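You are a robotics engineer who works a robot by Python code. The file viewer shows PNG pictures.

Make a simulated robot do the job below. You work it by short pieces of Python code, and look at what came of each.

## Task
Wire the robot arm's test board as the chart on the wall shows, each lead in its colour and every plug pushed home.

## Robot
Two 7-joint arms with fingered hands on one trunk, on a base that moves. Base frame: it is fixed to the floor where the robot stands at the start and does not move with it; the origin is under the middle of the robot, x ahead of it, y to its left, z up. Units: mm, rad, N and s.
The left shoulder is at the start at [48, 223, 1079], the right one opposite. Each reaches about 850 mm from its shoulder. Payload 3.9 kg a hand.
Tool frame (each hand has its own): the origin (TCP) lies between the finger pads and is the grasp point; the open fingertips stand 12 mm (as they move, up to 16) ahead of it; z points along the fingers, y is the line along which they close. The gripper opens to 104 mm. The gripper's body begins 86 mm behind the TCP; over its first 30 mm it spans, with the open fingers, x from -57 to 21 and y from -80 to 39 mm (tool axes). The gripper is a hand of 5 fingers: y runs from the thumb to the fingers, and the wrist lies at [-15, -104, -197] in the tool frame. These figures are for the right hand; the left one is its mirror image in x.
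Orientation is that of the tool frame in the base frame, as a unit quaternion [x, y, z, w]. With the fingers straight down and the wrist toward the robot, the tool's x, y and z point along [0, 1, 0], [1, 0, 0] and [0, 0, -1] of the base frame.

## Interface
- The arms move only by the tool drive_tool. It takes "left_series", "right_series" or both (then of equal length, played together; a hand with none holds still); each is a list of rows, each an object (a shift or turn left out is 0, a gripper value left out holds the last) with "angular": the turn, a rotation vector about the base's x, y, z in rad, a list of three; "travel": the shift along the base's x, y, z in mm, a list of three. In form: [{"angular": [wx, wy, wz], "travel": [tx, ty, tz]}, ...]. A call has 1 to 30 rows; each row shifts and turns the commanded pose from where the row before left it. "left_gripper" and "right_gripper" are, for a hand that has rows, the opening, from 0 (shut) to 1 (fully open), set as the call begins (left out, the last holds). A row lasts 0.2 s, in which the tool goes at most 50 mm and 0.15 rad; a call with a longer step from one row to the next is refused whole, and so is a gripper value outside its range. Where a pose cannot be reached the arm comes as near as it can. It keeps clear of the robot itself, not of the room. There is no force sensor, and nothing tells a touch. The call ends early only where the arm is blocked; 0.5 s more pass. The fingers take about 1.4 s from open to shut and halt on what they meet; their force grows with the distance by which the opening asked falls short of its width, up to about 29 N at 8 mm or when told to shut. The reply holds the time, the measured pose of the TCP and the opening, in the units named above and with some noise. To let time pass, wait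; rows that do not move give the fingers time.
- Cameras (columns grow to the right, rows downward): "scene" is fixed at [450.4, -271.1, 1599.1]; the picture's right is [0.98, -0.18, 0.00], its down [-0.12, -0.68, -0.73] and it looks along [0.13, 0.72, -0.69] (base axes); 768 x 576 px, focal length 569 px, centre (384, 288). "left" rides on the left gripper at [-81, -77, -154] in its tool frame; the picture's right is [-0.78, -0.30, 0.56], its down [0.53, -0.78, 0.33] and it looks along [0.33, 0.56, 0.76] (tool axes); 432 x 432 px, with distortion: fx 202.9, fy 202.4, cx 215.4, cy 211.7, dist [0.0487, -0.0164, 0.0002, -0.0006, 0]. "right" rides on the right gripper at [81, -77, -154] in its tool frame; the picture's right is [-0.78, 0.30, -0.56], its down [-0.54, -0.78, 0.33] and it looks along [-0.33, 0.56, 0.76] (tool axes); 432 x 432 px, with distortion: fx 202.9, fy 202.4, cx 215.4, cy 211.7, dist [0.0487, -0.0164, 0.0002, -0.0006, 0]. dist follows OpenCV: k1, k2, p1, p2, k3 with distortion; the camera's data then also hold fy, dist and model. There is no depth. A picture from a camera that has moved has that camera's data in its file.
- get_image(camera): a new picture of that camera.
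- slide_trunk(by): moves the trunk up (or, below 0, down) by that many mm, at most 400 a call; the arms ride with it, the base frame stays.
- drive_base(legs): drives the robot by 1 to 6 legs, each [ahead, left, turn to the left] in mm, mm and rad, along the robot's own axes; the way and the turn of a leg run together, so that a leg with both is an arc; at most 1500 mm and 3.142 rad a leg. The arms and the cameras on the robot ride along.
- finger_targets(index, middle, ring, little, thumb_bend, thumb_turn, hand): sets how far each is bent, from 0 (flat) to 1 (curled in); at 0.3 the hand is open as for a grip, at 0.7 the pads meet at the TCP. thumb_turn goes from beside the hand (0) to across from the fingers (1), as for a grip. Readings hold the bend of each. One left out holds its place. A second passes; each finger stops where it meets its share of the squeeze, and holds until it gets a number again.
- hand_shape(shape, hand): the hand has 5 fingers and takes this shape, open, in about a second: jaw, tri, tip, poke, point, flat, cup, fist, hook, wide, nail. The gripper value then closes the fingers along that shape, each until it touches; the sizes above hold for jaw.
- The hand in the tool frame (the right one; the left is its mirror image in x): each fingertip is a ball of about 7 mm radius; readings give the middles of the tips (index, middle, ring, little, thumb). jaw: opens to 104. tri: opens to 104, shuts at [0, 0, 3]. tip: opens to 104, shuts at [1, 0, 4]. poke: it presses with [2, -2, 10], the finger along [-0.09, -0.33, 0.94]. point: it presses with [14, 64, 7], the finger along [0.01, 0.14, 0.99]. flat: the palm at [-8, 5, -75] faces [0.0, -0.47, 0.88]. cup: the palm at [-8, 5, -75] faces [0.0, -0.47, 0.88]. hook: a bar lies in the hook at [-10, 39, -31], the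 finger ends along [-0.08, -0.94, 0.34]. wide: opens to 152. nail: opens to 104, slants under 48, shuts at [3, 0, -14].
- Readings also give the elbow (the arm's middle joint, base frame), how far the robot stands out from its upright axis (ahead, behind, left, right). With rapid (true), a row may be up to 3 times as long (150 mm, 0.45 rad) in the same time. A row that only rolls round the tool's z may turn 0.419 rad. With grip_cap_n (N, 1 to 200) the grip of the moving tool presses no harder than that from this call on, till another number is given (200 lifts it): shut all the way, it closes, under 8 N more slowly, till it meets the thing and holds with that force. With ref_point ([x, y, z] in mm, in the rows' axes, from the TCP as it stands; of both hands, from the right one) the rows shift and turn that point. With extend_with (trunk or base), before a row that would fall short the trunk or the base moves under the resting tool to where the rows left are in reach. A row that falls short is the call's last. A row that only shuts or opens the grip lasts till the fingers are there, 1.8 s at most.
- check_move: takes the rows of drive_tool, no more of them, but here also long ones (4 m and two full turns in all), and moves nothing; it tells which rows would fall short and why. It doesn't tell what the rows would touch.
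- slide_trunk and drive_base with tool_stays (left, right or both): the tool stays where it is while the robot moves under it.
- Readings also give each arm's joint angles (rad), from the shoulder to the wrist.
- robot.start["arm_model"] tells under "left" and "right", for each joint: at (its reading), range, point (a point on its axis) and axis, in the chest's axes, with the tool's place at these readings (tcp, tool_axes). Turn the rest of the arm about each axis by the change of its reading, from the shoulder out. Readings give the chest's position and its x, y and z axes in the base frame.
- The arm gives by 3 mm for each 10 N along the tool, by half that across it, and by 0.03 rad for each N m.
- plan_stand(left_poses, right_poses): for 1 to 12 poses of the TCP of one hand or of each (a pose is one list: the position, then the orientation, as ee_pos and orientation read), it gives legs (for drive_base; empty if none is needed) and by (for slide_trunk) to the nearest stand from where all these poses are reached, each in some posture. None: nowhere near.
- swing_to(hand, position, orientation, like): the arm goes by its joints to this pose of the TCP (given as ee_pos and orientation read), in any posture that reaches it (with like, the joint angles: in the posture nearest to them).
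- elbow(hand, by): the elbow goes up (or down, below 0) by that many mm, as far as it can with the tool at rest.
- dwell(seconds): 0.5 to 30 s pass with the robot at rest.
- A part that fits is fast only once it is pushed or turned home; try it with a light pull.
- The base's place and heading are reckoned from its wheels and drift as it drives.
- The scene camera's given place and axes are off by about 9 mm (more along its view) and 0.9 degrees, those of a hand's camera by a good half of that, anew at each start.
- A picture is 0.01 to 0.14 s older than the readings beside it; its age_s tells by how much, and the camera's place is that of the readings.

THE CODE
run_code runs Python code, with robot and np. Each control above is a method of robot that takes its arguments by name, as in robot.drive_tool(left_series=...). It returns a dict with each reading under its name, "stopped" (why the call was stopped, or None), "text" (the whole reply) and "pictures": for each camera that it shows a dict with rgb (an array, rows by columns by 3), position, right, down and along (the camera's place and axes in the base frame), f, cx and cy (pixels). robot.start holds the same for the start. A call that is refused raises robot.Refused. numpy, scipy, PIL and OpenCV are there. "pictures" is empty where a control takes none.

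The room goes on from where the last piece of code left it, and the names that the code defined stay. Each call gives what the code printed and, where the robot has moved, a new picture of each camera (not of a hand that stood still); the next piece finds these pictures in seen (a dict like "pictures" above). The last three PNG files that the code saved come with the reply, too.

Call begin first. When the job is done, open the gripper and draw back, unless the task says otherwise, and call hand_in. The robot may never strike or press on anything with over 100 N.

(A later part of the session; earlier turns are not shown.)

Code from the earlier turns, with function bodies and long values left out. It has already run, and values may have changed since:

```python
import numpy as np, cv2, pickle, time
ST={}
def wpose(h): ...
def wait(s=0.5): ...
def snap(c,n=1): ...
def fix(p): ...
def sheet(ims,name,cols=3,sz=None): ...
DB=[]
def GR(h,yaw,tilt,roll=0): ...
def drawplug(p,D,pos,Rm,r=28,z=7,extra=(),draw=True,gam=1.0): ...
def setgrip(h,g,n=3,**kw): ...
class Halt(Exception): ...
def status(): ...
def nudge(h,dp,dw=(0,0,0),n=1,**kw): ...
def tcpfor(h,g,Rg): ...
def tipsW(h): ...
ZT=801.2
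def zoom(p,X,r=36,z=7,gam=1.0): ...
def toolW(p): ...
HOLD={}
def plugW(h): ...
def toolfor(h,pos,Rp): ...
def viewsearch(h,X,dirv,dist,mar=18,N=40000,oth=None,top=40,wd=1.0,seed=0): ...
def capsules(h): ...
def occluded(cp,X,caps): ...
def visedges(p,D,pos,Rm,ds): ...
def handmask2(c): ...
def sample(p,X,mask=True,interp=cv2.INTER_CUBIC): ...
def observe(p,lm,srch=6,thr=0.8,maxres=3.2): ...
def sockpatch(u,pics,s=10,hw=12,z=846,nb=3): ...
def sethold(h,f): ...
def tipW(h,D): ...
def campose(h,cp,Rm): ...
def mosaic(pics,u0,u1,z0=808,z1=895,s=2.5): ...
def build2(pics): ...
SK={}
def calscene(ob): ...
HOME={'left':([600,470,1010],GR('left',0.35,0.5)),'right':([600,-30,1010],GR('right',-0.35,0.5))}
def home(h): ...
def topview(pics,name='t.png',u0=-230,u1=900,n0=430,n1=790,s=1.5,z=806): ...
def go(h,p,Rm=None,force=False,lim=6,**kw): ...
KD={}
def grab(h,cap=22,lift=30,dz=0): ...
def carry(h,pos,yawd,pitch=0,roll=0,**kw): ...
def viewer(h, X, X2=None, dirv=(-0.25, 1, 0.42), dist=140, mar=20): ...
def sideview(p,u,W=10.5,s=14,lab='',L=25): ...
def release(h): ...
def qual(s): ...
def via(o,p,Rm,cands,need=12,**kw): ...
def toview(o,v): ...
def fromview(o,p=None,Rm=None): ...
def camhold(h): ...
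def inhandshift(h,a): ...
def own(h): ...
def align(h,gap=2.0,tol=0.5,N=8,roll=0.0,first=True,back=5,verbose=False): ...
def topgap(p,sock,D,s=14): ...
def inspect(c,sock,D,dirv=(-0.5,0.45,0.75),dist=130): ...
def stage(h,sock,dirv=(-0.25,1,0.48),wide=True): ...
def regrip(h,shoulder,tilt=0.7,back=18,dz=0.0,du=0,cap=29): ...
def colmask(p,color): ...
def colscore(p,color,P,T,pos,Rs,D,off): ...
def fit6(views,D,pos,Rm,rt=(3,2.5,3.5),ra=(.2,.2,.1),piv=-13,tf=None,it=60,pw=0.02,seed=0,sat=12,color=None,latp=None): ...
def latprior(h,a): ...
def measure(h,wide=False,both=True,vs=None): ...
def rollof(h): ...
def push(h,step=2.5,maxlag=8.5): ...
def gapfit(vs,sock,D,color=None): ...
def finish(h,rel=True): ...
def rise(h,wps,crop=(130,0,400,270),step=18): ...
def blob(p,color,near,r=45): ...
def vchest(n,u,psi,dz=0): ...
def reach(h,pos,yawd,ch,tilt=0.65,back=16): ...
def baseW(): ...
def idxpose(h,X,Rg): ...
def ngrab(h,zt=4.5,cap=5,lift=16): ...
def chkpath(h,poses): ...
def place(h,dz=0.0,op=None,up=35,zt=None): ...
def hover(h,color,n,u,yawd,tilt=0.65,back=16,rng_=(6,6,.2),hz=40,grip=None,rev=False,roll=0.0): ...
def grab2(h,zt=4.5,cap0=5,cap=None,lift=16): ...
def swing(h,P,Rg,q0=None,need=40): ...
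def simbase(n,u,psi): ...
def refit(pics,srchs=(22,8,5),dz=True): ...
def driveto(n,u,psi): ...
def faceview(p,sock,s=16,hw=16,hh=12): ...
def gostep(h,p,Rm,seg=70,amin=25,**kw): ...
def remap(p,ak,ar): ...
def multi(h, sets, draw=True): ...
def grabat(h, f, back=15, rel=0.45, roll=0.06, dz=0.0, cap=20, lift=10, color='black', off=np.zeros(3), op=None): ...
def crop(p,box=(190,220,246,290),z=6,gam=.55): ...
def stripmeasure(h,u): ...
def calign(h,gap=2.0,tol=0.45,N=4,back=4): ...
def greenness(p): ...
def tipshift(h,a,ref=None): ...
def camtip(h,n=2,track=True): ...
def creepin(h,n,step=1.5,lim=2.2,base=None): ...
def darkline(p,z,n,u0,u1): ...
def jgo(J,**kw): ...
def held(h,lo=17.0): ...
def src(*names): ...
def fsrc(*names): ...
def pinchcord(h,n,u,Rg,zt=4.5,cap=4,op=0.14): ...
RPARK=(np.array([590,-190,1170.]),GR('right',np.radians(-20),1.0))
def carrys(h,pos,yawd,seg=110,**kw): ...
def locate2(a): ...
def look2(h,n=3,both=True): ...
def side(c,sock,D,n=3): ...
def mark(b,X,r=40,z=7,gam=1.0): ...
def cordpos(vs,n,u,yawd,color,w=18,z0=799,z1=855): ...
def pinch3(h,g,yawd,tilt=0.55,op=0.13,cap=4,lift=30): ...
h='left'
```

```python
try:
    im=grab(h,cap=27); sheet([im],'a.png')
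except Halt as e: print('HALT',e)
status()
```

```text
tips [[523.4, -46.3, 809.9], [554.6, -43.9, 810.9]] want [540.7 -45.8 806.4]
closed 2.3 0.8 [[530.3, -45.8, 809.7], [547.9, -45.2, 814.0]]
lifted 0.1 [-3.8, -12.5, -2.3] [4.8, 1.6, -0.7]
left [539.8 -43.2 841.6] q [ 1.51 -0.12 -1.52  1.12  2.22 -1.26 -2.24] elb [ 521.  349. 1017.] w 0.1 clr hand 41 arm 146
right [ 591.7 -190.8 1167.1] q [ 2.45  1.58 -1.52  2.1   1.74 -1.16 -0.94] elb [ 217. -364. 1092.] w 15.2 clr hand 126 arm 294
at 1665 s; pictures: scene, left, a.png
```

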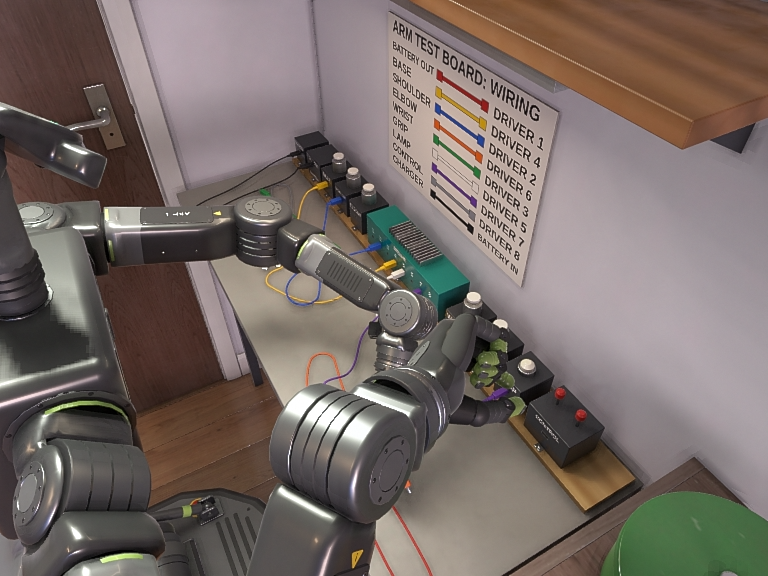

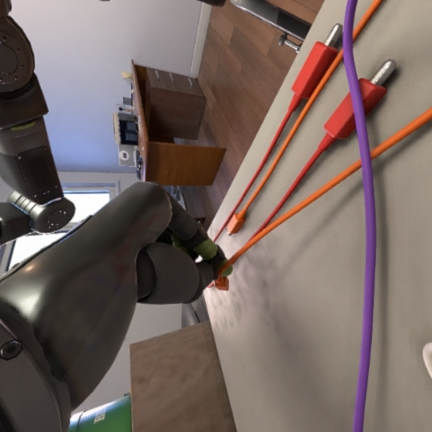

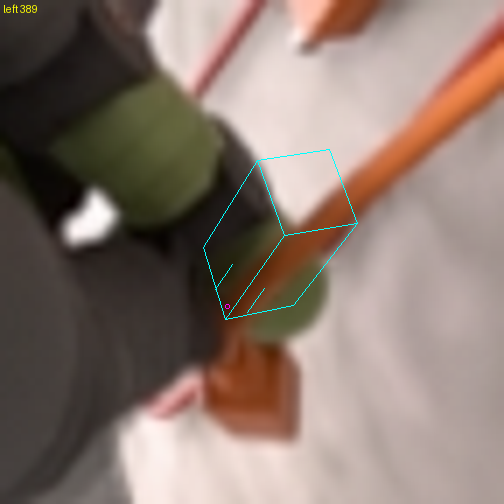

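```python
try:
    setgrip(h,0.0,1,grip_cap_n=5)
    nudge(h,[18,0,-22],n=5); print(tipsW(h).round(1))
    setgrip(h,0.25,8); print(tipsW(h).round(1)); a1=snap(h,2)
    nudge(h,[0,0,40],n=5); wait(0.6); a2=snap(h,2); locate2(a2)
    topview([a2],'t.png',u0=-130,u1=130,n0=450,n1=650,s=4)
    sheet([a1['rgb'],a2['rgb']],'a.png',sz=700)
except Halt as e: print('HALT',e)
status()
```

```text
[[567.4 -38.2 818.7]
 [556.6 -48.4 824.5]]
[[538.4 -45.8 816.8]
 [579.6 -44.  817.8]]
left [558.7 -43.5 859.4] q [ 1.54 -0.15 -1.49  1.03  2.24 -1.33 -2.26] elb [ 520.  341. 1026.] w 26.8 clr hand 59 arm 152
right [ 590.8 -191.7 1167.6] q [ 2.45  1.58 -1.51  2.1   1.74 -1.16 -0.94] elb [ 215. -366. 1090.] w 15.2 clr hand 126 arm 294
at 1672 s; pictures: scene, left, t.png, a.png
```

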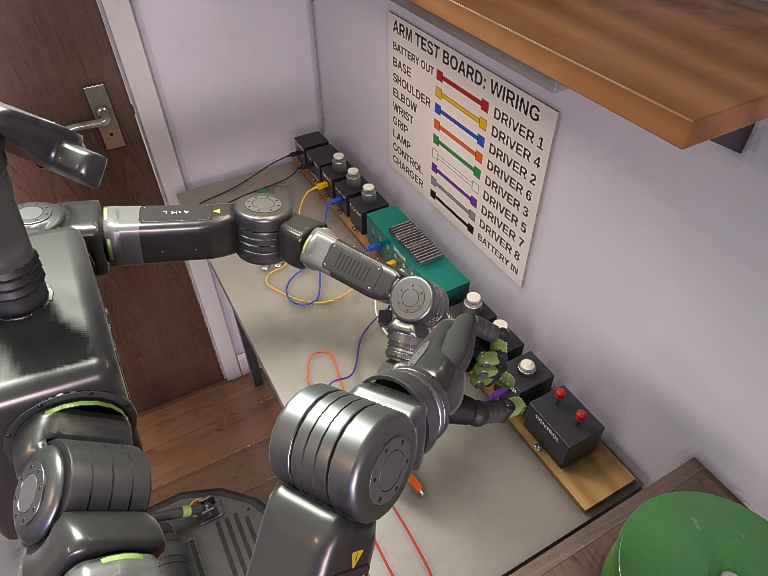

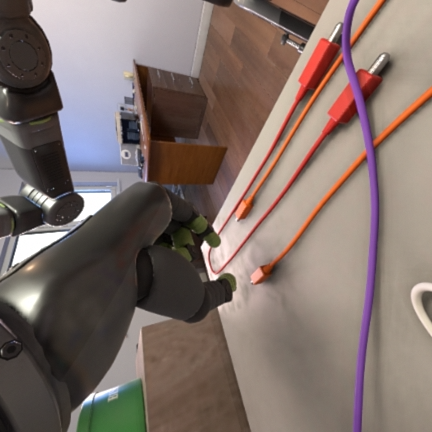

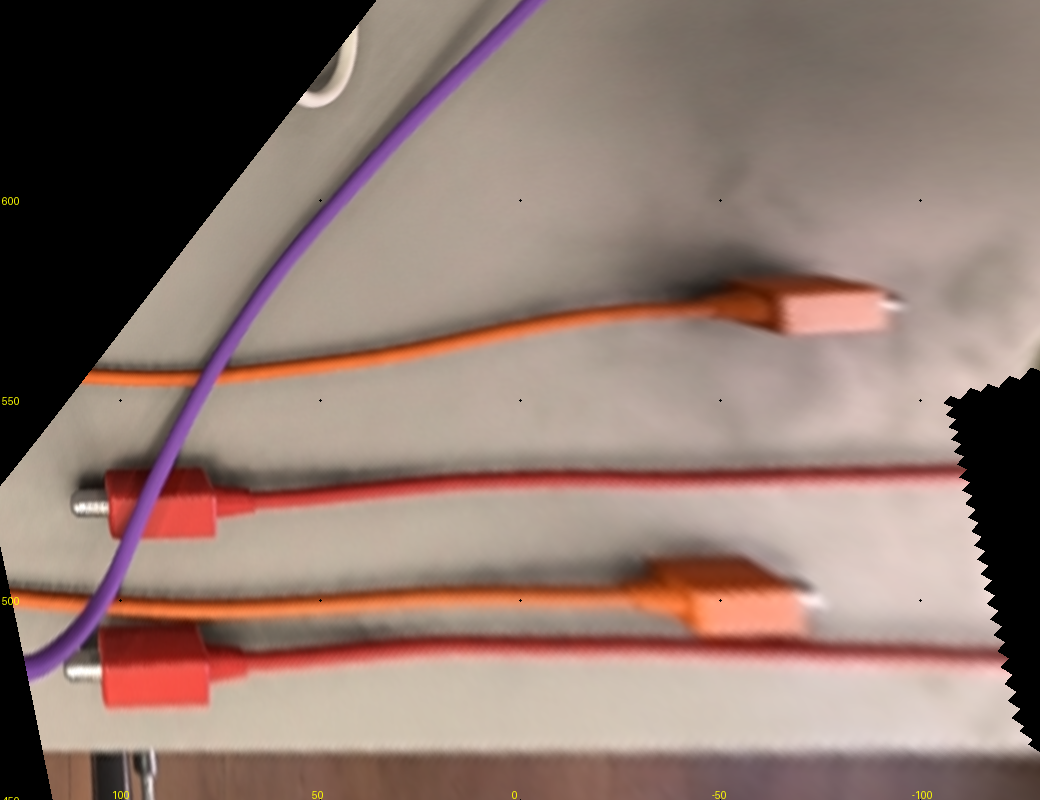

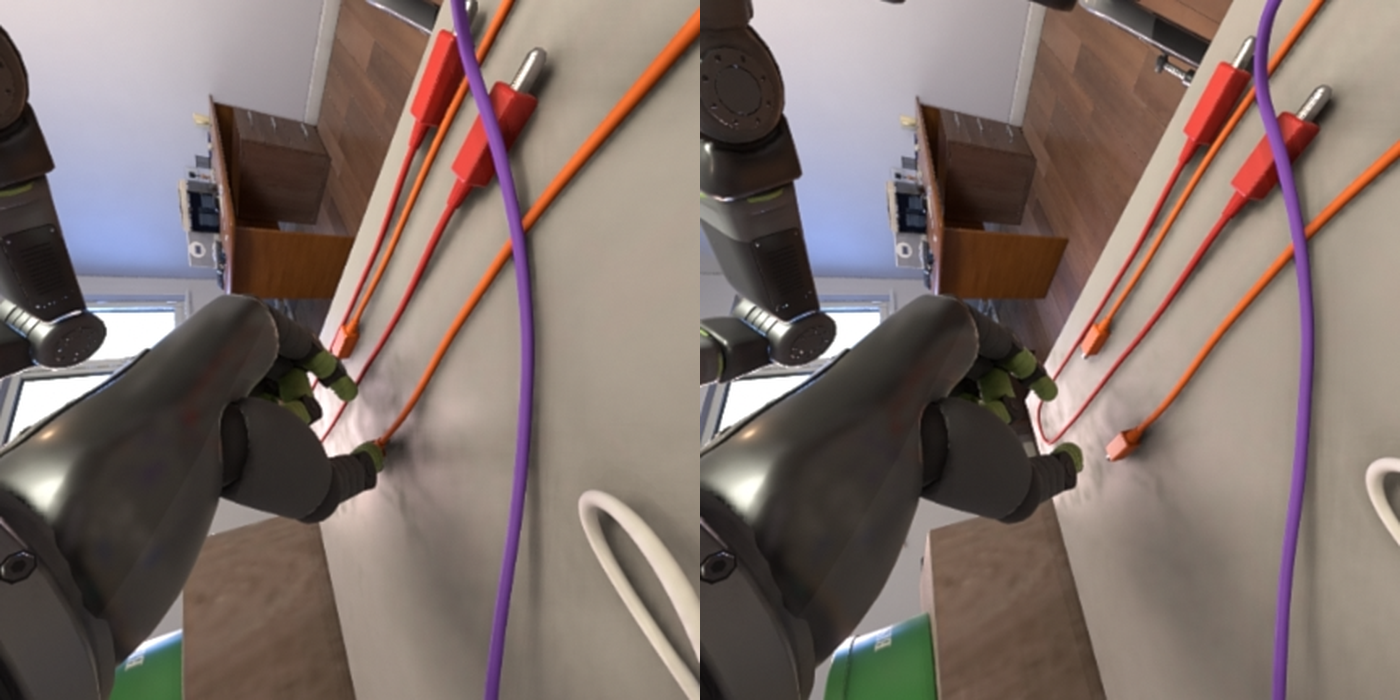

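```python
def grab3(h,zt=5.8,cap0=7,cap=27,lift=25):
    k=KD[h]; f=k['f']; Rg=GR(h,f['yaw']+np.pi*k['rev'],k['tilt'],k.get('roll',0)); g=f['pos']+f['R']@[-k['back'],0,0]
    go(h,tcpfor(h,[g[0],g[1],ZT+17],Rg),Rg,step=12,lim=0); t=tipsW(h).mean(0)
    nudge(h,[(g[0]-t[0])*.7,(g[1]-t[1])*.7,ZT+9.5-t[2]],n=3); log=[tipsW(h)[:,2].round(1).tolist()]
    for i in range(5):
        z=tipsW(h)[:,2]
        if i>=2 and z.max()<ZT+8.3: break
        nudge(h,[0,0,-1.3]); log.append(tipsW(h)[:,2].round(1).tolist())
        if i>=3 and np.mean(log[-3])-np.mean(log[-1])<0.6: break
    print('z',log,'tips',tipsW(h).round(1).tolist(),'want',g.round(1))
    setgrip(h,0.0,9,grip_cap_n=cap0); p,Rm=wpose(h); T=tipsW(h); t=T.mean(0); print('closed',ST[h+'_width'],T.round(1).tolist())
    lat=f['R'][:,1]*((t-f['pos'])@f['R'][:,1]); HOLD[h]=[Rm.T@(f['pos']+lat-p),Rm.T@f['R']]
    a=snap(h,2); ims=[drawplug(a,k['D'],*plugW(h),r=36,z=7,gam=.7)]
    if T[:,2].max()>ZT+10.8 or np.linalg.norm(T[0]-T[1])<15: print('DOUBT'); return ims
    setgrip(h,0.0,3,grip_cap_n=cap); print('firm',tipsW(h).round(1).tolist())
    nudge(h,[0,0,lift],n=max(2,int(lift/6)))
    wait(0.5); a=snap(h,2); print('lifted',ST[h+'_width'],ST[h+'_fingertips'][0],ST[h+'_fingertips'][4]); ims.append(drawplug(a,k['D'],*plugW(h),r=36,z=7,gam=.7))
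    return ims
try:
    im=hover(h,'orange',574,-82,-89,roll=-0.04); sheet([im],'a.png')
except Halt as e: print('HALT',e)
status()
```

```text
seen [574.3 -81.7 806.4] -87.6 score 0.35
left [571.5 -64.3 851.7] q [ 1.53 -0.29 -1.47  0.74  2.26 -1.46 -2.38] elb [ 509.  297. 1024.] w 21.4 clr hand 52 arm 137
right [ 590.8 -191.7 1167.6] q [ 2.45  1.58 -1.51  2.1   1.74 -1.16 -0.94] elb [ 217. -363. 1088.] w 15.2 clr hand 126 arm 294
at 1674 s; pictures: scene, left, a.png
```

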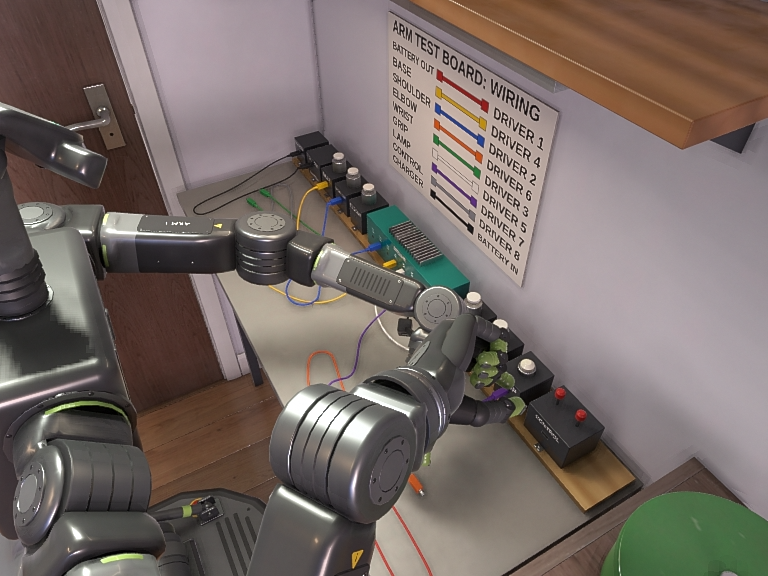

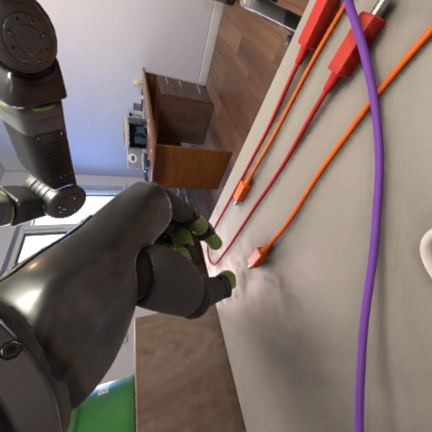

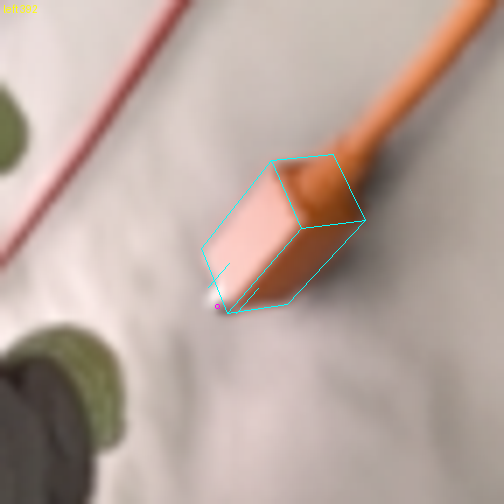

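```python
try:
    k=KD[h]; f=k['f']; Rg=GR(h,f['yaw'],k['tilt'],k['roll']); g=f['pos']+f['R']@[-16,0,0]
    r=chkpath(h,[(tcpfor(h,[g[0],g[1],ZT+3],Rg),Rg)]); print(r)
    if 'every row' in r:
        ims=grab3(h); sheet(ims,'a.png')
except Halt as e: print('HALT',e)
status()
```

```text
every row is in reach
z [[810.5, 811.0], [810.3, 811.0], [808.5, 809.9], [808.7, 809.3]] tips [[555.0, -65.2, 808.7], [591.0, -64.8, 809.3]] want [573.6 -65.7 806.4]
closed 2.9 [[560.1, -65.4, 807.0], [580.6, -65.1, 807.9]]
firm [[559.9, -62.5, 807.8], [576.8, -68.6, 815.1]]
lifted 3.3 [-3.1, 9.5, 4.8] [-3.1, -10.0, 3.4]
left [571.9 -61.8 835.3] q [ 1.5  -0.27 -1.49  0.77  2.26 -1.41 -2.38] elb [ 508.  300. 1018.] w 3.3 clr hand 35 arm 131
right [ 590.8 -191.8 1167.7] q [ 2.45  1.58 -1.51  2.1   1.74 -1.16 -0.94] elb [ 217. -363. 1088.] w 15.2 clr hand 126 arm 294
at 1684 s; pictures: scene, left, a.png
```

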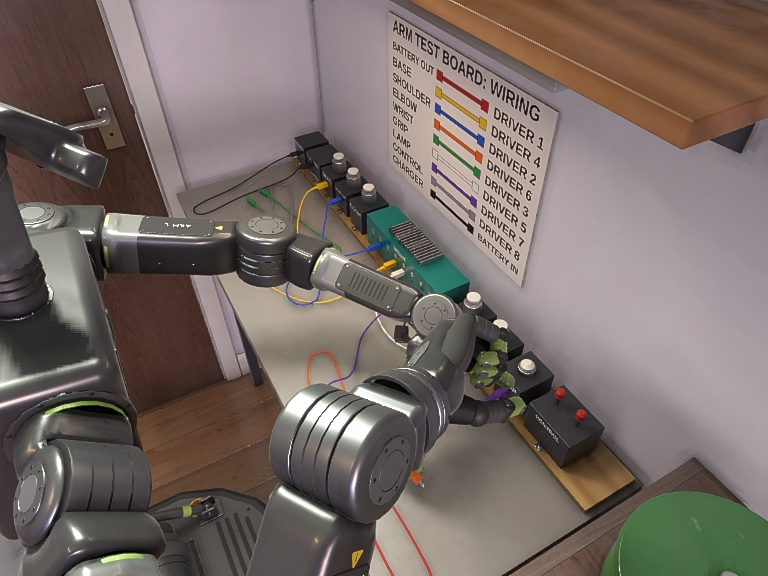

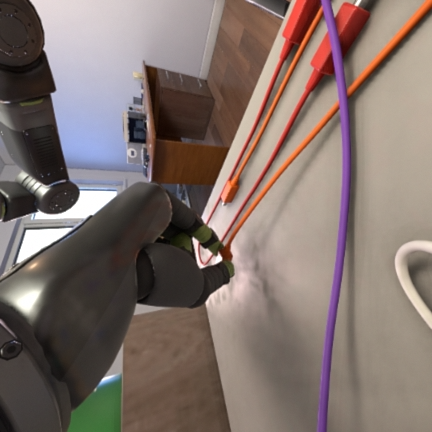

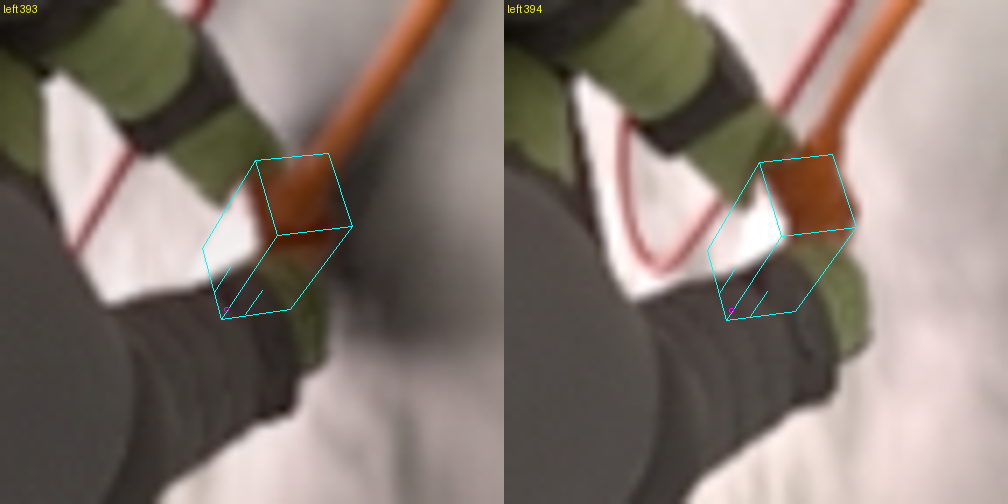

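```python
try:
    carrys(h,(520,-40,930),-80); print(held(h,15))
    carrys(h,(490,110,1020),-65); print(held(h,15)); a1=snap('scene',1)
    carrys(h,(510,280,1060),-40); print(held(h,15))
    gostep('right',np.array([600,-100,1030.]),HOME['right'][1],seg=120)
except Halt as e: print('HALT',e)
status()
```

```text
left clear [73, 124]
([-0.9, 10.3, 3.8], [1.4, -10.4, 3.4])
left clear [162, 145]
([-0.9, 10.3, 3.8], [1.6, -10.3, 3.4])
left clear [149, 100]
([-0.9, 10.3, 3.8], [1.6, -10.3, 3.4])
right clear [142, 152, 165]
left [ 495.3  293.8 1062.5] q [ 1.92  1.14 -1.28  2.21  2.37 -1.07 -1.37] elb [ 350.  697. 1121.] w 3.4 clr hand 160 arm 100
right [ 600.4  -99.4 1029. ] q [ 2.19  1.41 -1.64  2.13  1.78 -1.09 -0.61] elb [ 269. -361. 1114.] w 15.2 clr hand 165 arm 236
at 1696 s; pictures: scene, right, left
```

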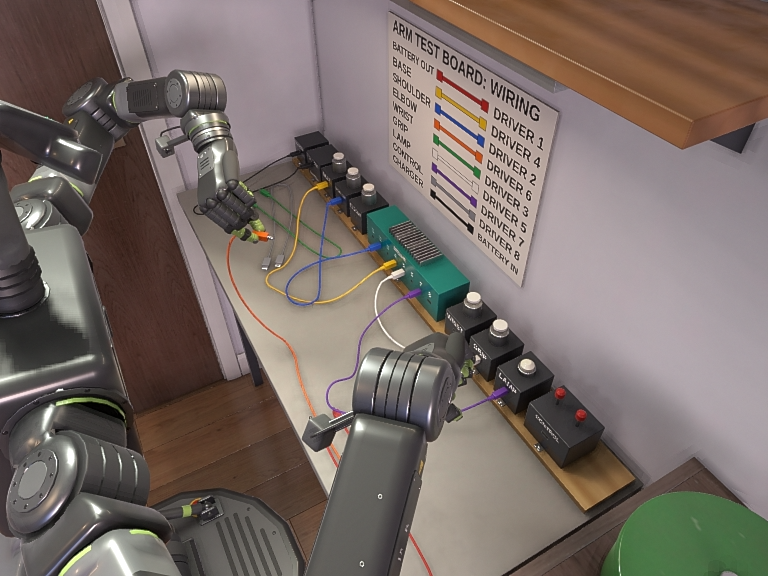

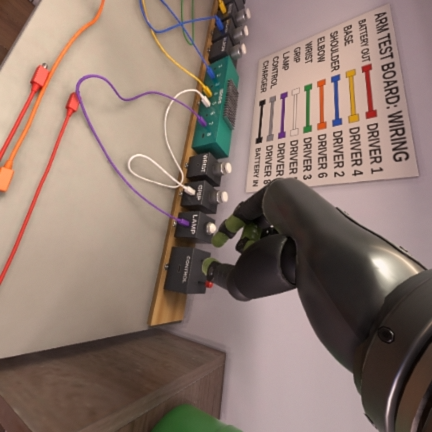

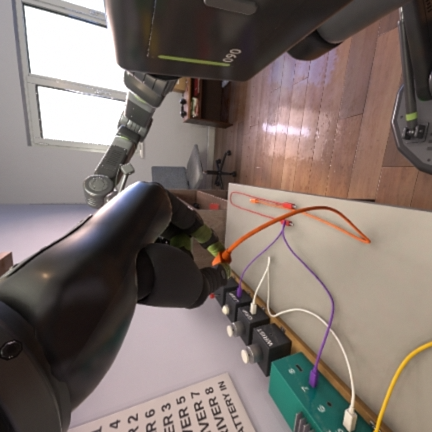

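```python
try:
    carrys(h,(640,290,960),0); print(held(h,15))
    gostep('right',np.array([620,0,1010.]),HOME['right'][1],seg=120)
    ims=stage(h,'d6',dirv=(-0.25,1,0.6)); ims.append(mark(DB[-1],SK['d6'],gam=.75)); sheet(ims,'a.png',3)
except Halt as e: print('HALT',e)
status()
```

```text
left clear [97, 105, 116]
([-1.1, 10.2, 4.2], [0.7, -9.6, 3.1])
right clear [163]
{'p': array([840.25 , 307.379, 937.748]), 'dir': array([-0.21, -0.81,  0.54]), 'dist': 150, 'ytr': array([0.49, 0.92, 0.47]), 'uv': (52, 192), 'cost': np.float64(1.1)}
left loc (7, 2.6, 0.07); right loc (8, 1.4, 0.11); tip [754.6 266.2 840.3] ypr [-10.5  -9.4  11.4] score 0.627 moved [-4.2 -4.6 -5.8] tilt 0.65 pinch in plug [-18.6   0.6   1.6]
left [729.9 271.6 850.7] q [ 1.68  0.79 -1.74  1.8   1.36 -0.48 -0.67] elb [ 448.  630. 1072.] w 3.3 clr hand 32 arm 165
right [840.1 305.6 938.7] q [ 1.38  0.11 -1.03  0.83  2.21 -0.81 -2.04] elb [520. -58. 982.] w 15.2 clr hand 27 arm 73
left [729.9 271.6 850.7] q [ 1.68  0.79 -1.74  1.8   1.36 -0.48 -0.67] elb [ 448.  630. 1072.] w 3.3 clr hand 32 arm 165
right [840.1 305.6 938.7] q [ 1.38  0.11 -1.03  0.83  2.21 -0.81 -2.04] elb [520. -58. 982.] w 15.2 clr hand 27 arm 73
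at 1711 s; pictures: scene, right, left, a.png
```

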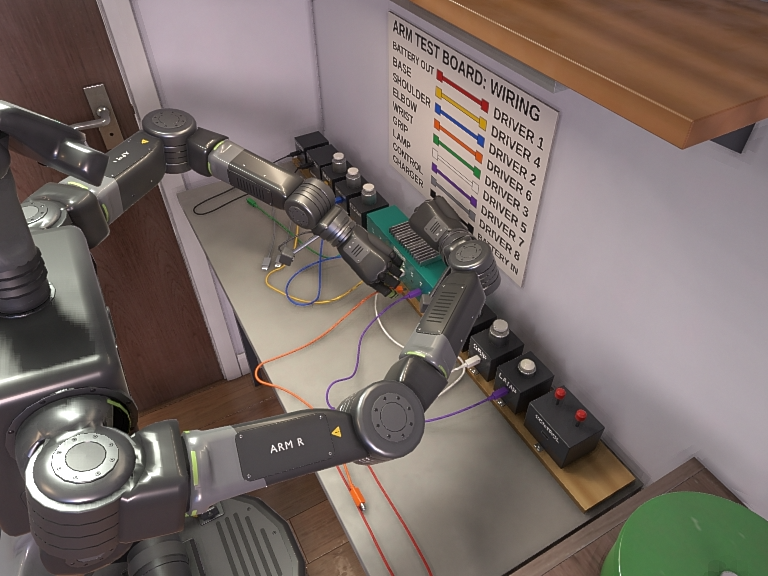

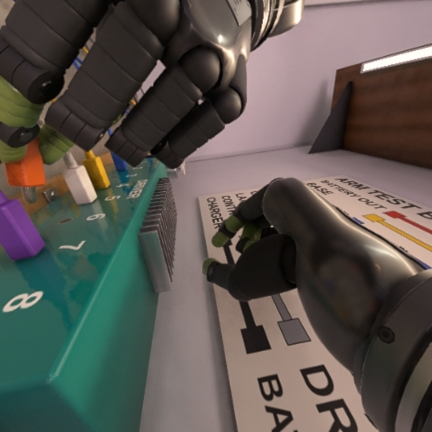

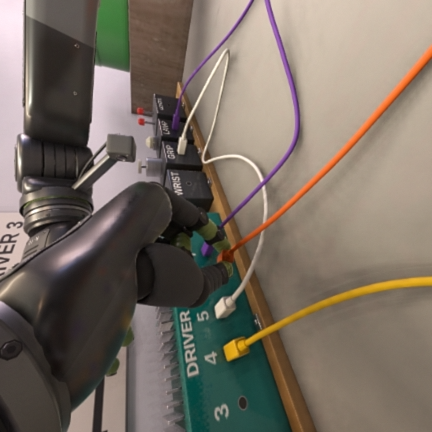

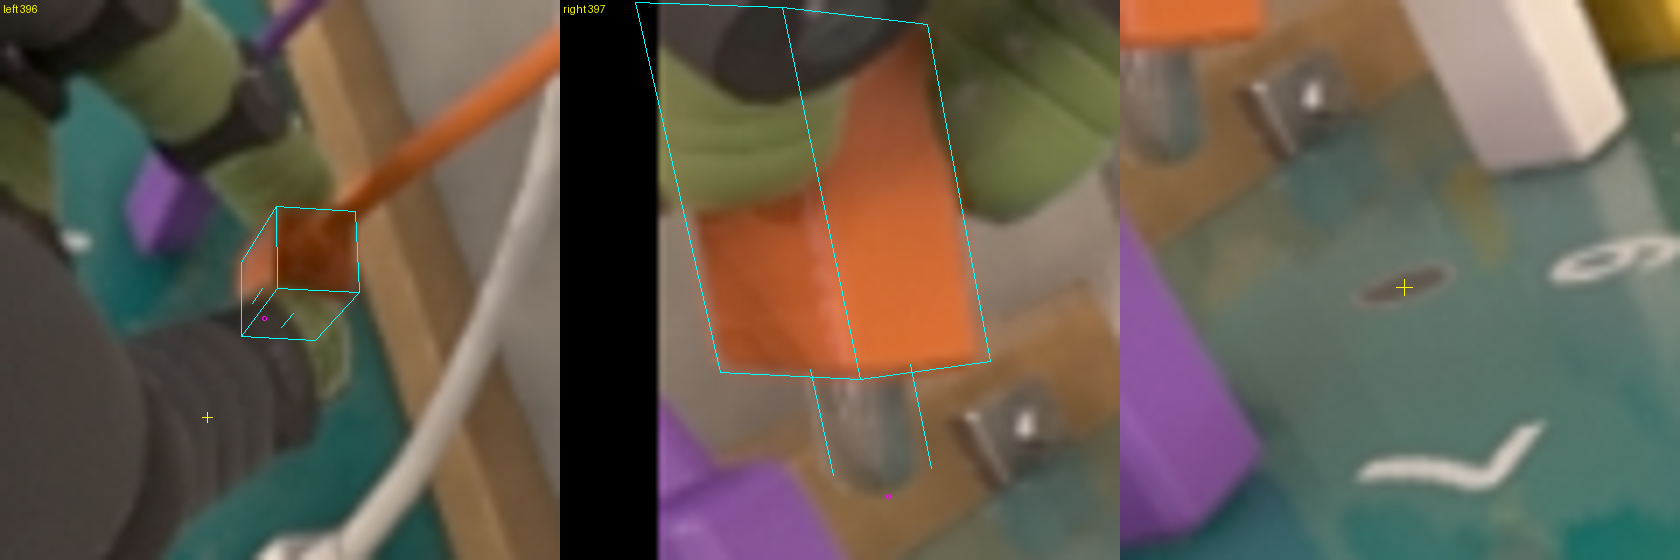

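```python
fsrc('rollof')
try:
    D=KD[h]['D']
    align(h,gap=4,roll=rollof(h),tol=1.0,N=3); ims=measure(h); ims.append(mark(DB[-1],SK['d6'],gam=.75))
    sheet(ims,'a.png',3)
except Halt as e: print('HALT',e)
status()
```

```text
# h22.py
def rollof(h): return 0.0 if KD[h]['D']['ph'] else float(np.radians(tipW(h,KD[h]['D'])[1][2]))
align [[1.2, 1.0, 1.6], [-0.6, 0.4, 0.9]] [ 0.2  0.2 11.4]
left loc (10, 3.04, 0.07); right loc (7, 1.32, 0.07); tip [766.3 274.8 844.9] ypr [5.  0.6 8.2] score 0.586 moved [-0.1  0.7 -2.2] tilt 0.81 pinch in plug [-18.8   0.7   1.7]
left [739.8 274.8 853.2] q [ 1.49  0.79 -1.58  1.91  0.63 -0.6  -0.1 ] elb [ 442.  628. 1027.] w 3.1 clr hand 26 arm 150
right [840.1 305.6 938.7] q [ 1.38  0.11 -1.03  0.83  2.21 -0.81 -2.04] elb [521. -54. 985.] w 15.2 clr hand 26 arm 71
at 1716 s; pictures: scene, left, a.png
```

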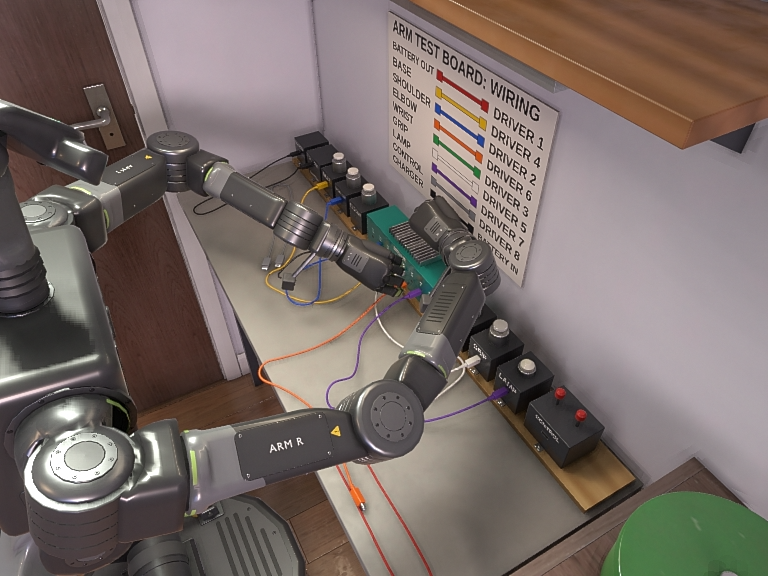

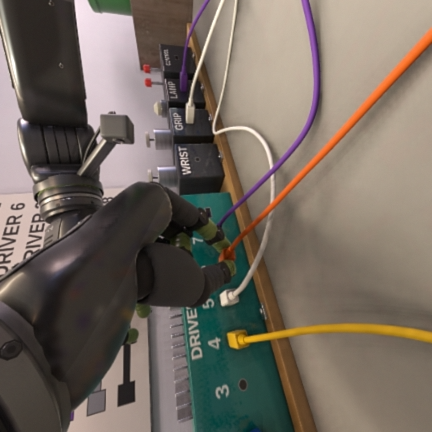

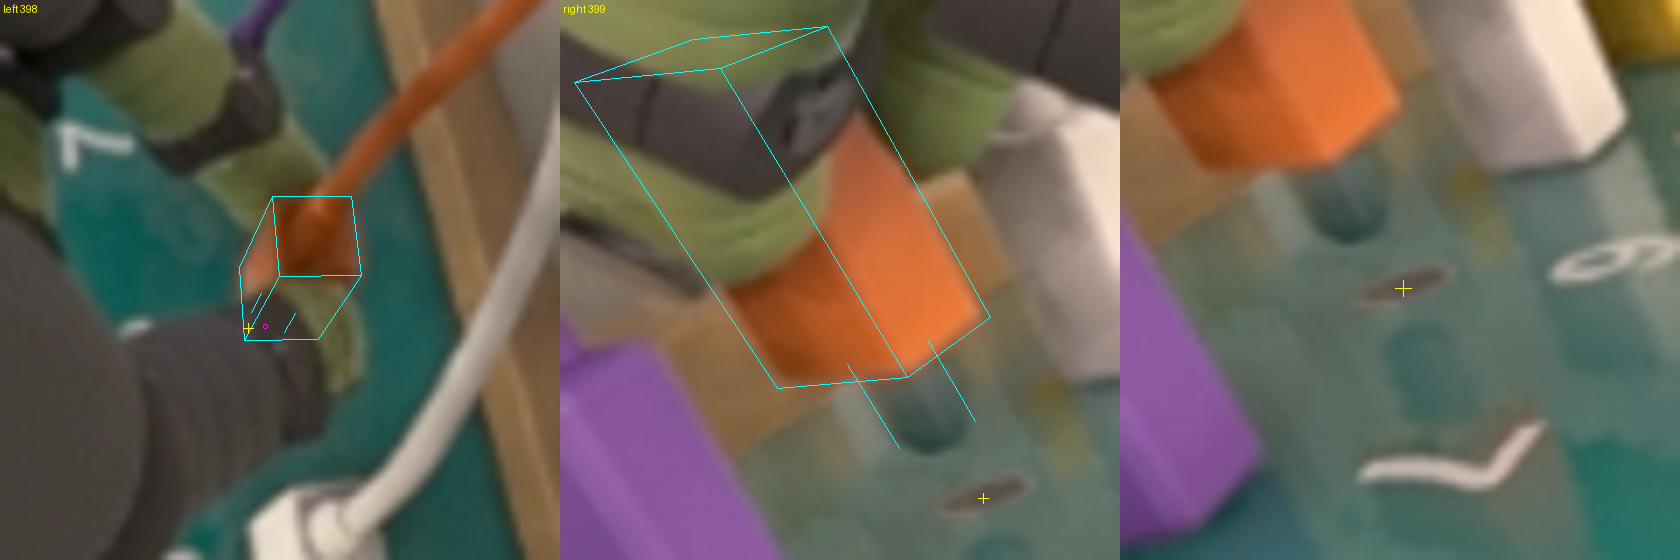

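```python
try:
    align(h,gap=3,roll=rollof(h),tol=0.7,N=3); ims=measure(h); ims.append(mark(DB[-1],SK['d6'],gam=.75))
    align(h,gap=2,first=False,N=4); ims+=measure(h); ims.append(mark(DB[-1],SK['d6'],gam=.75))
    sheet(ims,'a.png',3)
except Halt as e: print('HALT',e)
status()
```

```text
align [[-0.3, -0.6, -0.4], [0.7, 0.1, 1.0], [-0.4, -1.1, 0.2], [0.9, 0.8, -0.1]] [-0.2 -0.3  8.5]
left loc (9, 2.46, 0.07); right loc (7, 1.38, 0.08); tip [767.4 275.1 846.3] ypr [ 1.  -1.   8.1] score 0.604 moved [-0.8 -0.1  0. ] tilt 0.80 pinch in plug [-18.8   0.5   1.6]
align [[-1.2, 1.3, -0.2], [-1.1, 0.7, 0.6], [0.8, 0.1, -0.5]] [ 1.  -1.   8.1]
left loc (9, 2.75, 0.09); right loc (7, 1.37, 0.08); tip [769.2 274.1 846.4] ypr [ 1.5 -0.8  7.1] score 0.614 moved [-0.2  0.3  0.4] tilt 0.80 pinch in plug [-18.6   0.8   1.7]
left [743.8 276.2 854.6] q [ 1.57  0.8  -1.66  1.87  0.82 -0.49 -0.27] elb [ 442.  634. 1046.] w 3.1 clr hand 26 arm 159
right [840.1 305.6 938.7] q [ 1.38  0.11 -1.03  0.83  2.21 -0.81 -2.04] elb [521. -54. 985.] w 15.2 clr hand 26 arm 71
at 1729 s; pictures: scene, left, a.png
```

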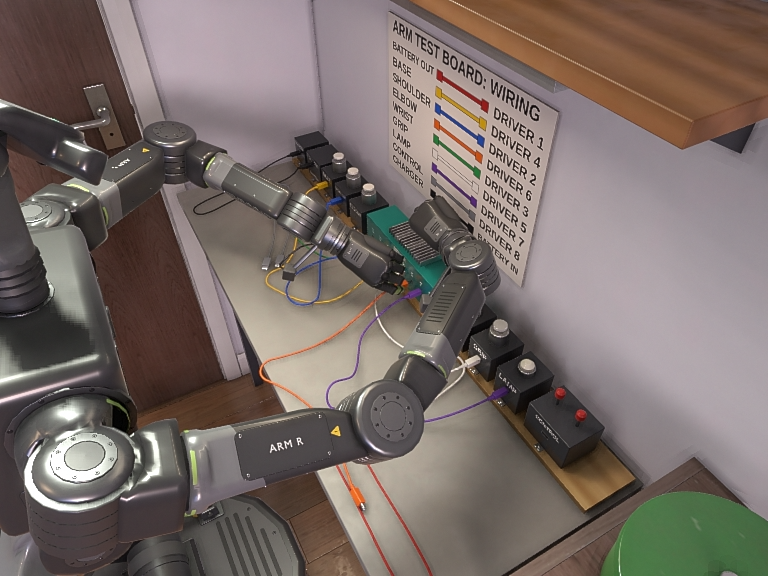

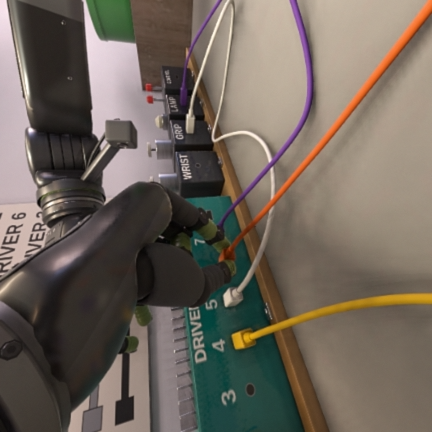

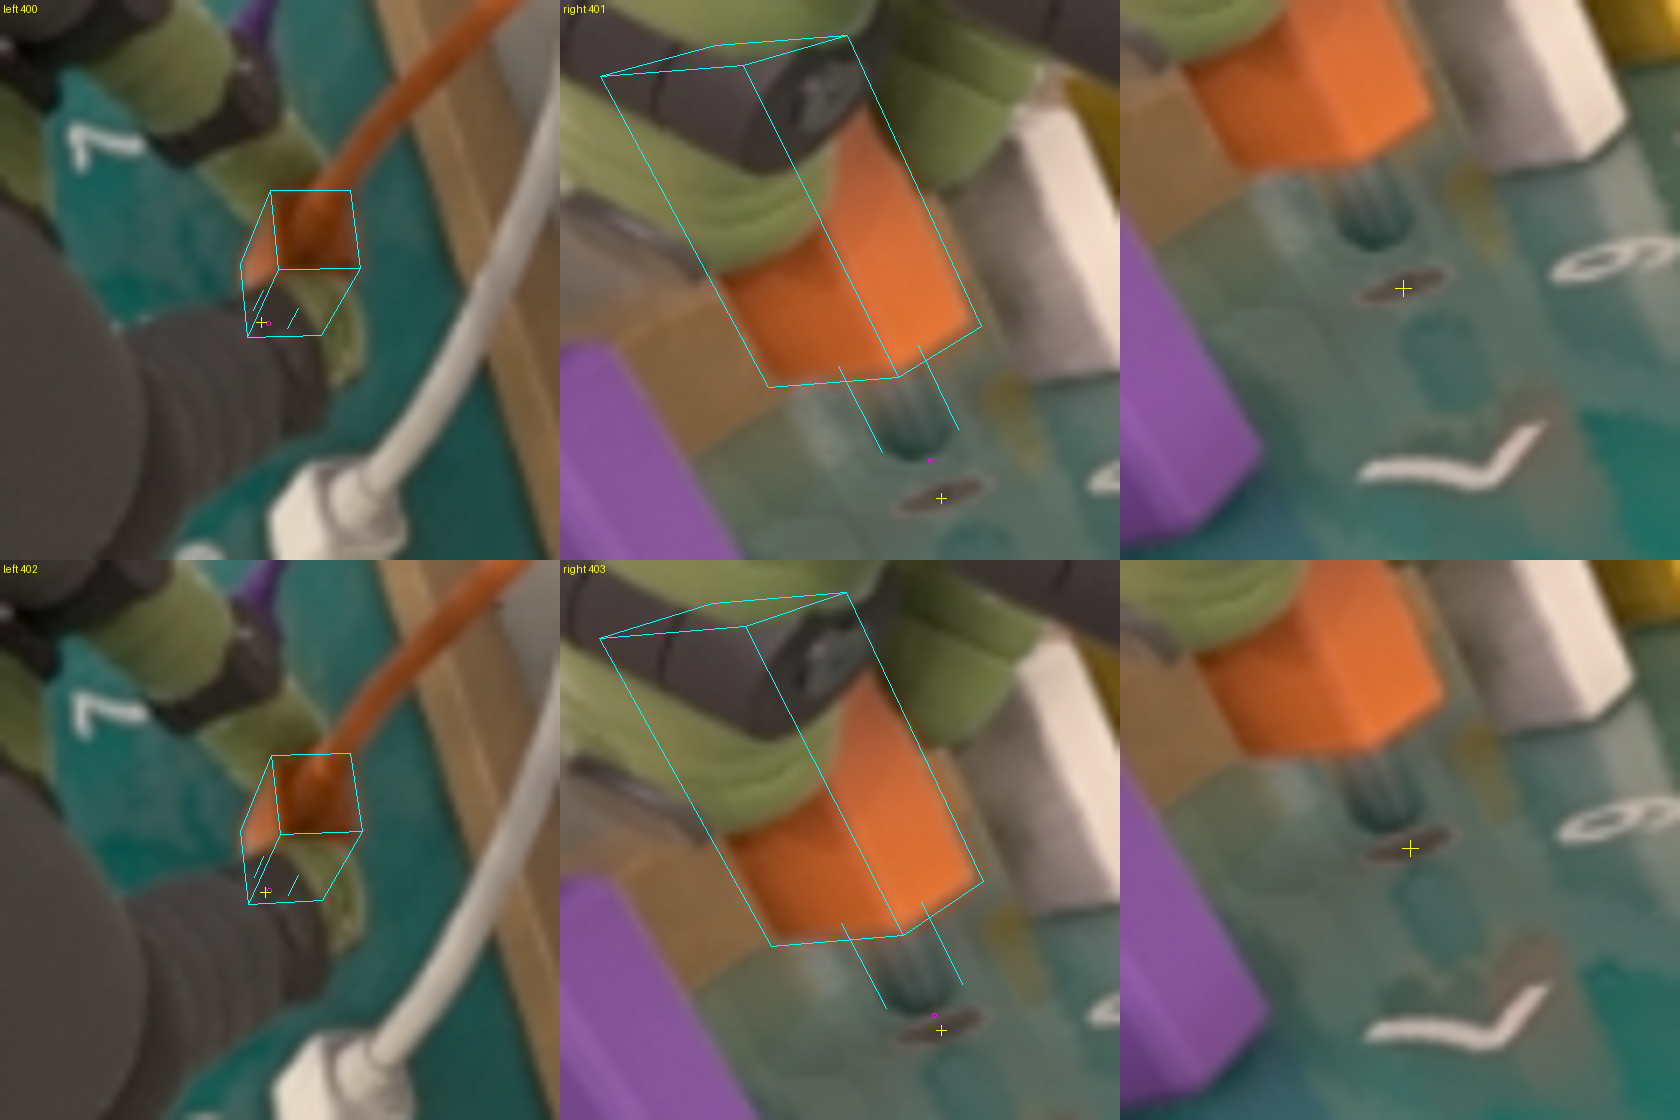

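```python
try:
    ok=push(h); im=side('right','d6',D); sheet([im,mark(DB[-1],SK['d6'],gam=.75)],'a.png')
except Halt as e: print('HALT',e)
status()
```

```text
push False (x,lag,finger n,z) [(-8.1, 0.5, 1.3, 0.3), (-6.9, 2.3, 1.9, 1.8), (-5.7, 3.2, 1.4, 2.4), (-7.4, 7.4, 1.4, 2.4), (-4.0, 7.5, 2.4, 2.5), (-4.0, 10.0, 2.4, 3.2)] lat [-5.4  2.5] [0.1, 13.8, 5.4] [-5.2, -3.9, 0.8]
left [748.8 276.  853.8] q [ 1.58  0.79 -1.68  1.82  0.87 -0.45 -0.3 ] elb [ 445.  627. 1047.] w 4.4 clr hand 19 arm 158
right [838.1 306.9 938.5] q [ 1.38  0.1  -1.02  0.82  2.21 -0.82 -2.05] elb [519. -53. 982.] w 15.2 clr hand 28 arm 74
at 1733 s; pictures: scene, left, a.png
```

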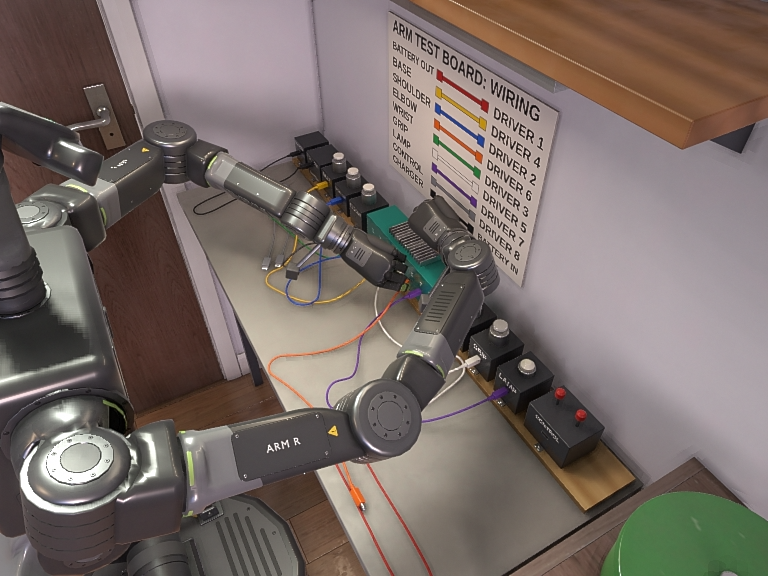

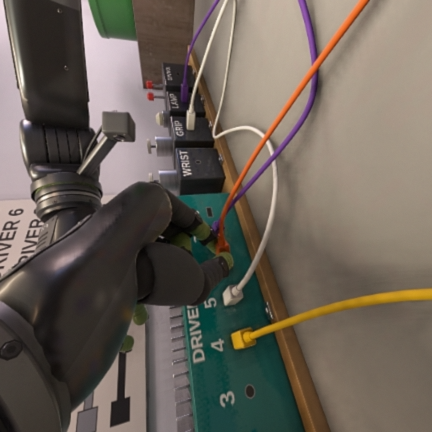

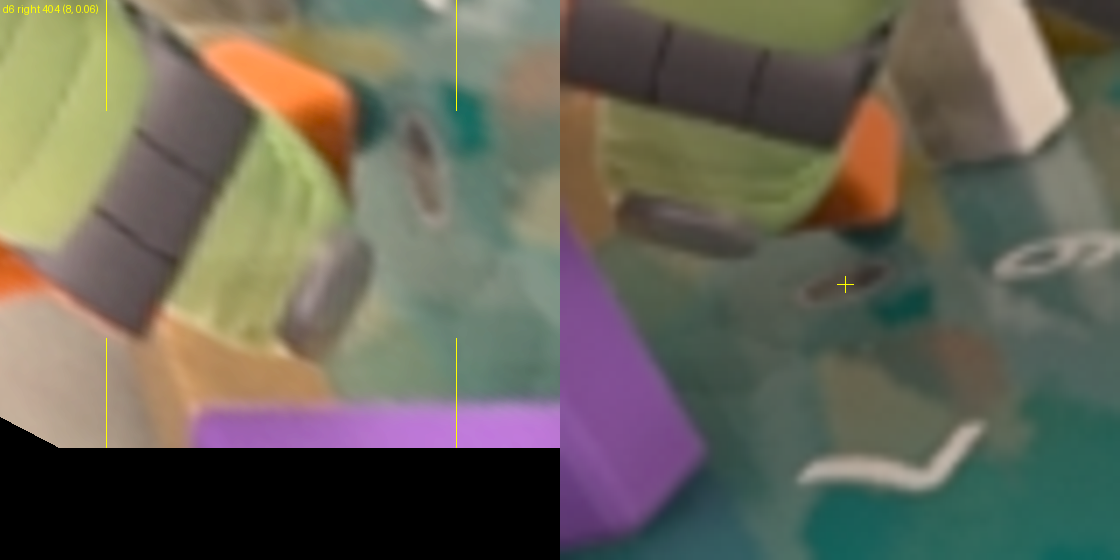

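```python
try:
    nudge(h,[-10,0,0],n=3,grip_cap_n=14); print(ST[h+'_fingertips'][0],ST[h+'_fingertips'][4]); a1=snap(h,2); b1=snap('right',2)
    nudge(h,[-25,0,4],n=4); print(ST[h+'_fingertips'][0],ST[h+'_fingertips'][4]); a2=snap(h,2); b2=snap('right',2)
    sheet([crop(a1,box=(170,200,280,310),z=5,gam=.7),mark(b1,SK['d6']-[12,0,0],r=55,z=5,gam=.7),crop(a2,box=(170,200,280,310),z=5,gam=.7)],'a.png')
except Halt as e: print('HALT',e)
status()
```

```text
[-3.6, -8.9, -2.1] [5.0, 5.9, -2.6]
[-3.7, -9.7, -2.4] [6.0, 6.3, -1.5]
left [722.1 279.3 855.8] q [ 1.53  0.85 -1.62  1.96  0.76 -0.52 -0.23] elb [ 432.  644. 1040.] w 0.0 clr hand 45 arm 144
right [839.9 306.4 938.5] q [ 1.38  0.11 -1.03  0.83  2.21 -0.81 -2.04] elb [519. -54. 980.] w 15.2 clr hand 26 arm 72
at 1736 s; pictures: scene, left, a.png
```

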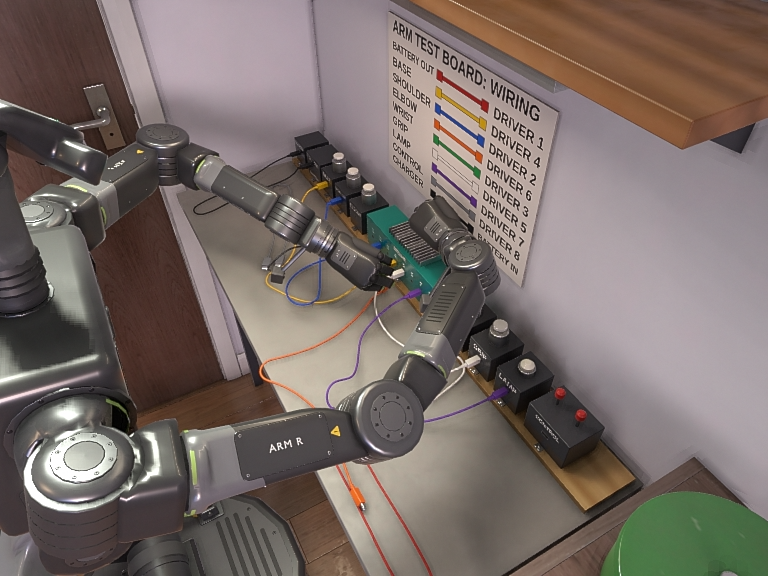

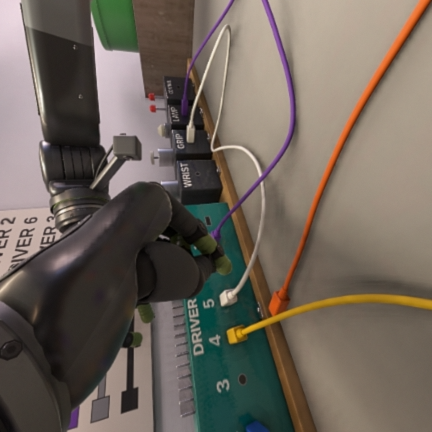

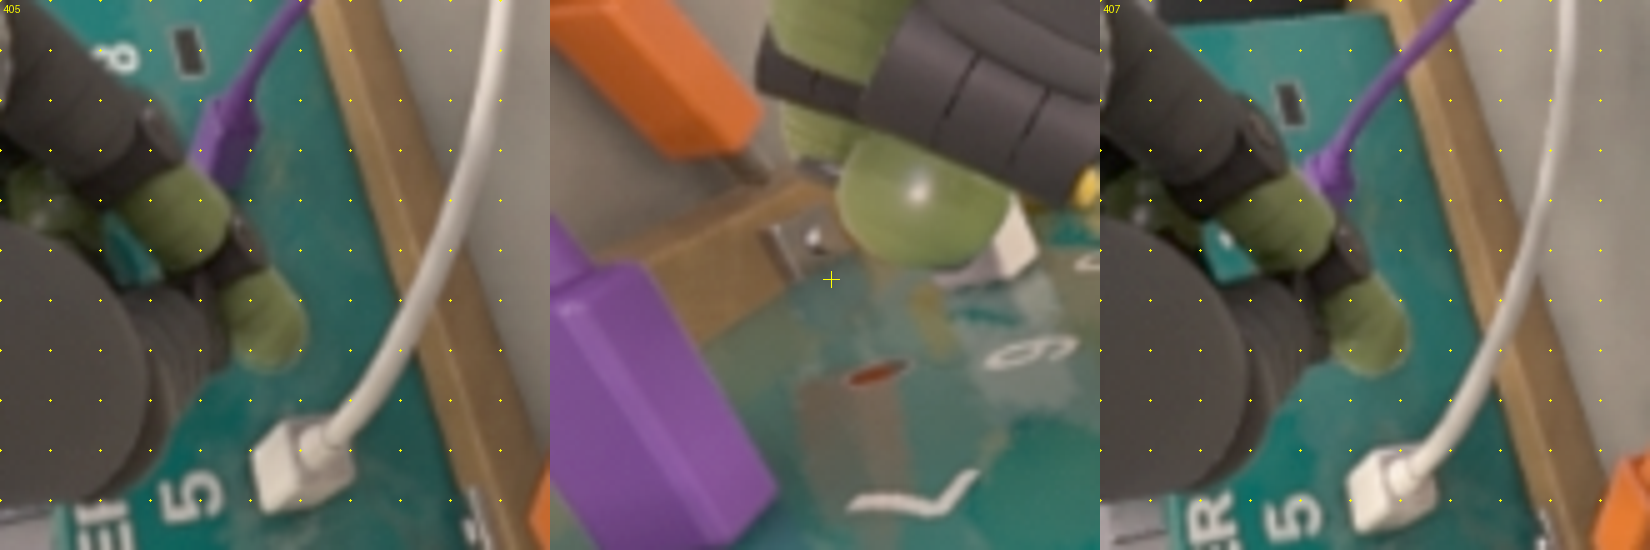

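```python
try:
    setgrip(h,0.2,5,grip_cap_n=10); nudge(h,[-15,0,30],n=3)
    fromview('right')
    gostep(h,np.array([700,340,915.]),GR(h,0,0.55),seg=100); wait(0.6)
    pl,pr=snap('left',3),snap('right',2); locate2(pr); locate2(pl)
    topview([pl],'t.png',u0=150,u1=480,n0=560,n1=790,s=4)
except Halt as e: print('HALT',e)
status()
```

```text
left clear [59, 67]
left [699.7 341.2 914.5] q [ 1.84  0.96 -1.72  1.87  1.72 -0.7  -0.91] elb [ 402.  667. 1108.] w 18.9 clr hand 82 arm 126
right [ 599.9  -28.1 1011.9] q [ 2.19  1.26 -1.7   2.25  1.6  -1.   -0.31] elb [ 315. -339. 1132.] w 15.2 clr hand 179 arm 235
at 1745 s; pictures: scene, right, left, t.png
```

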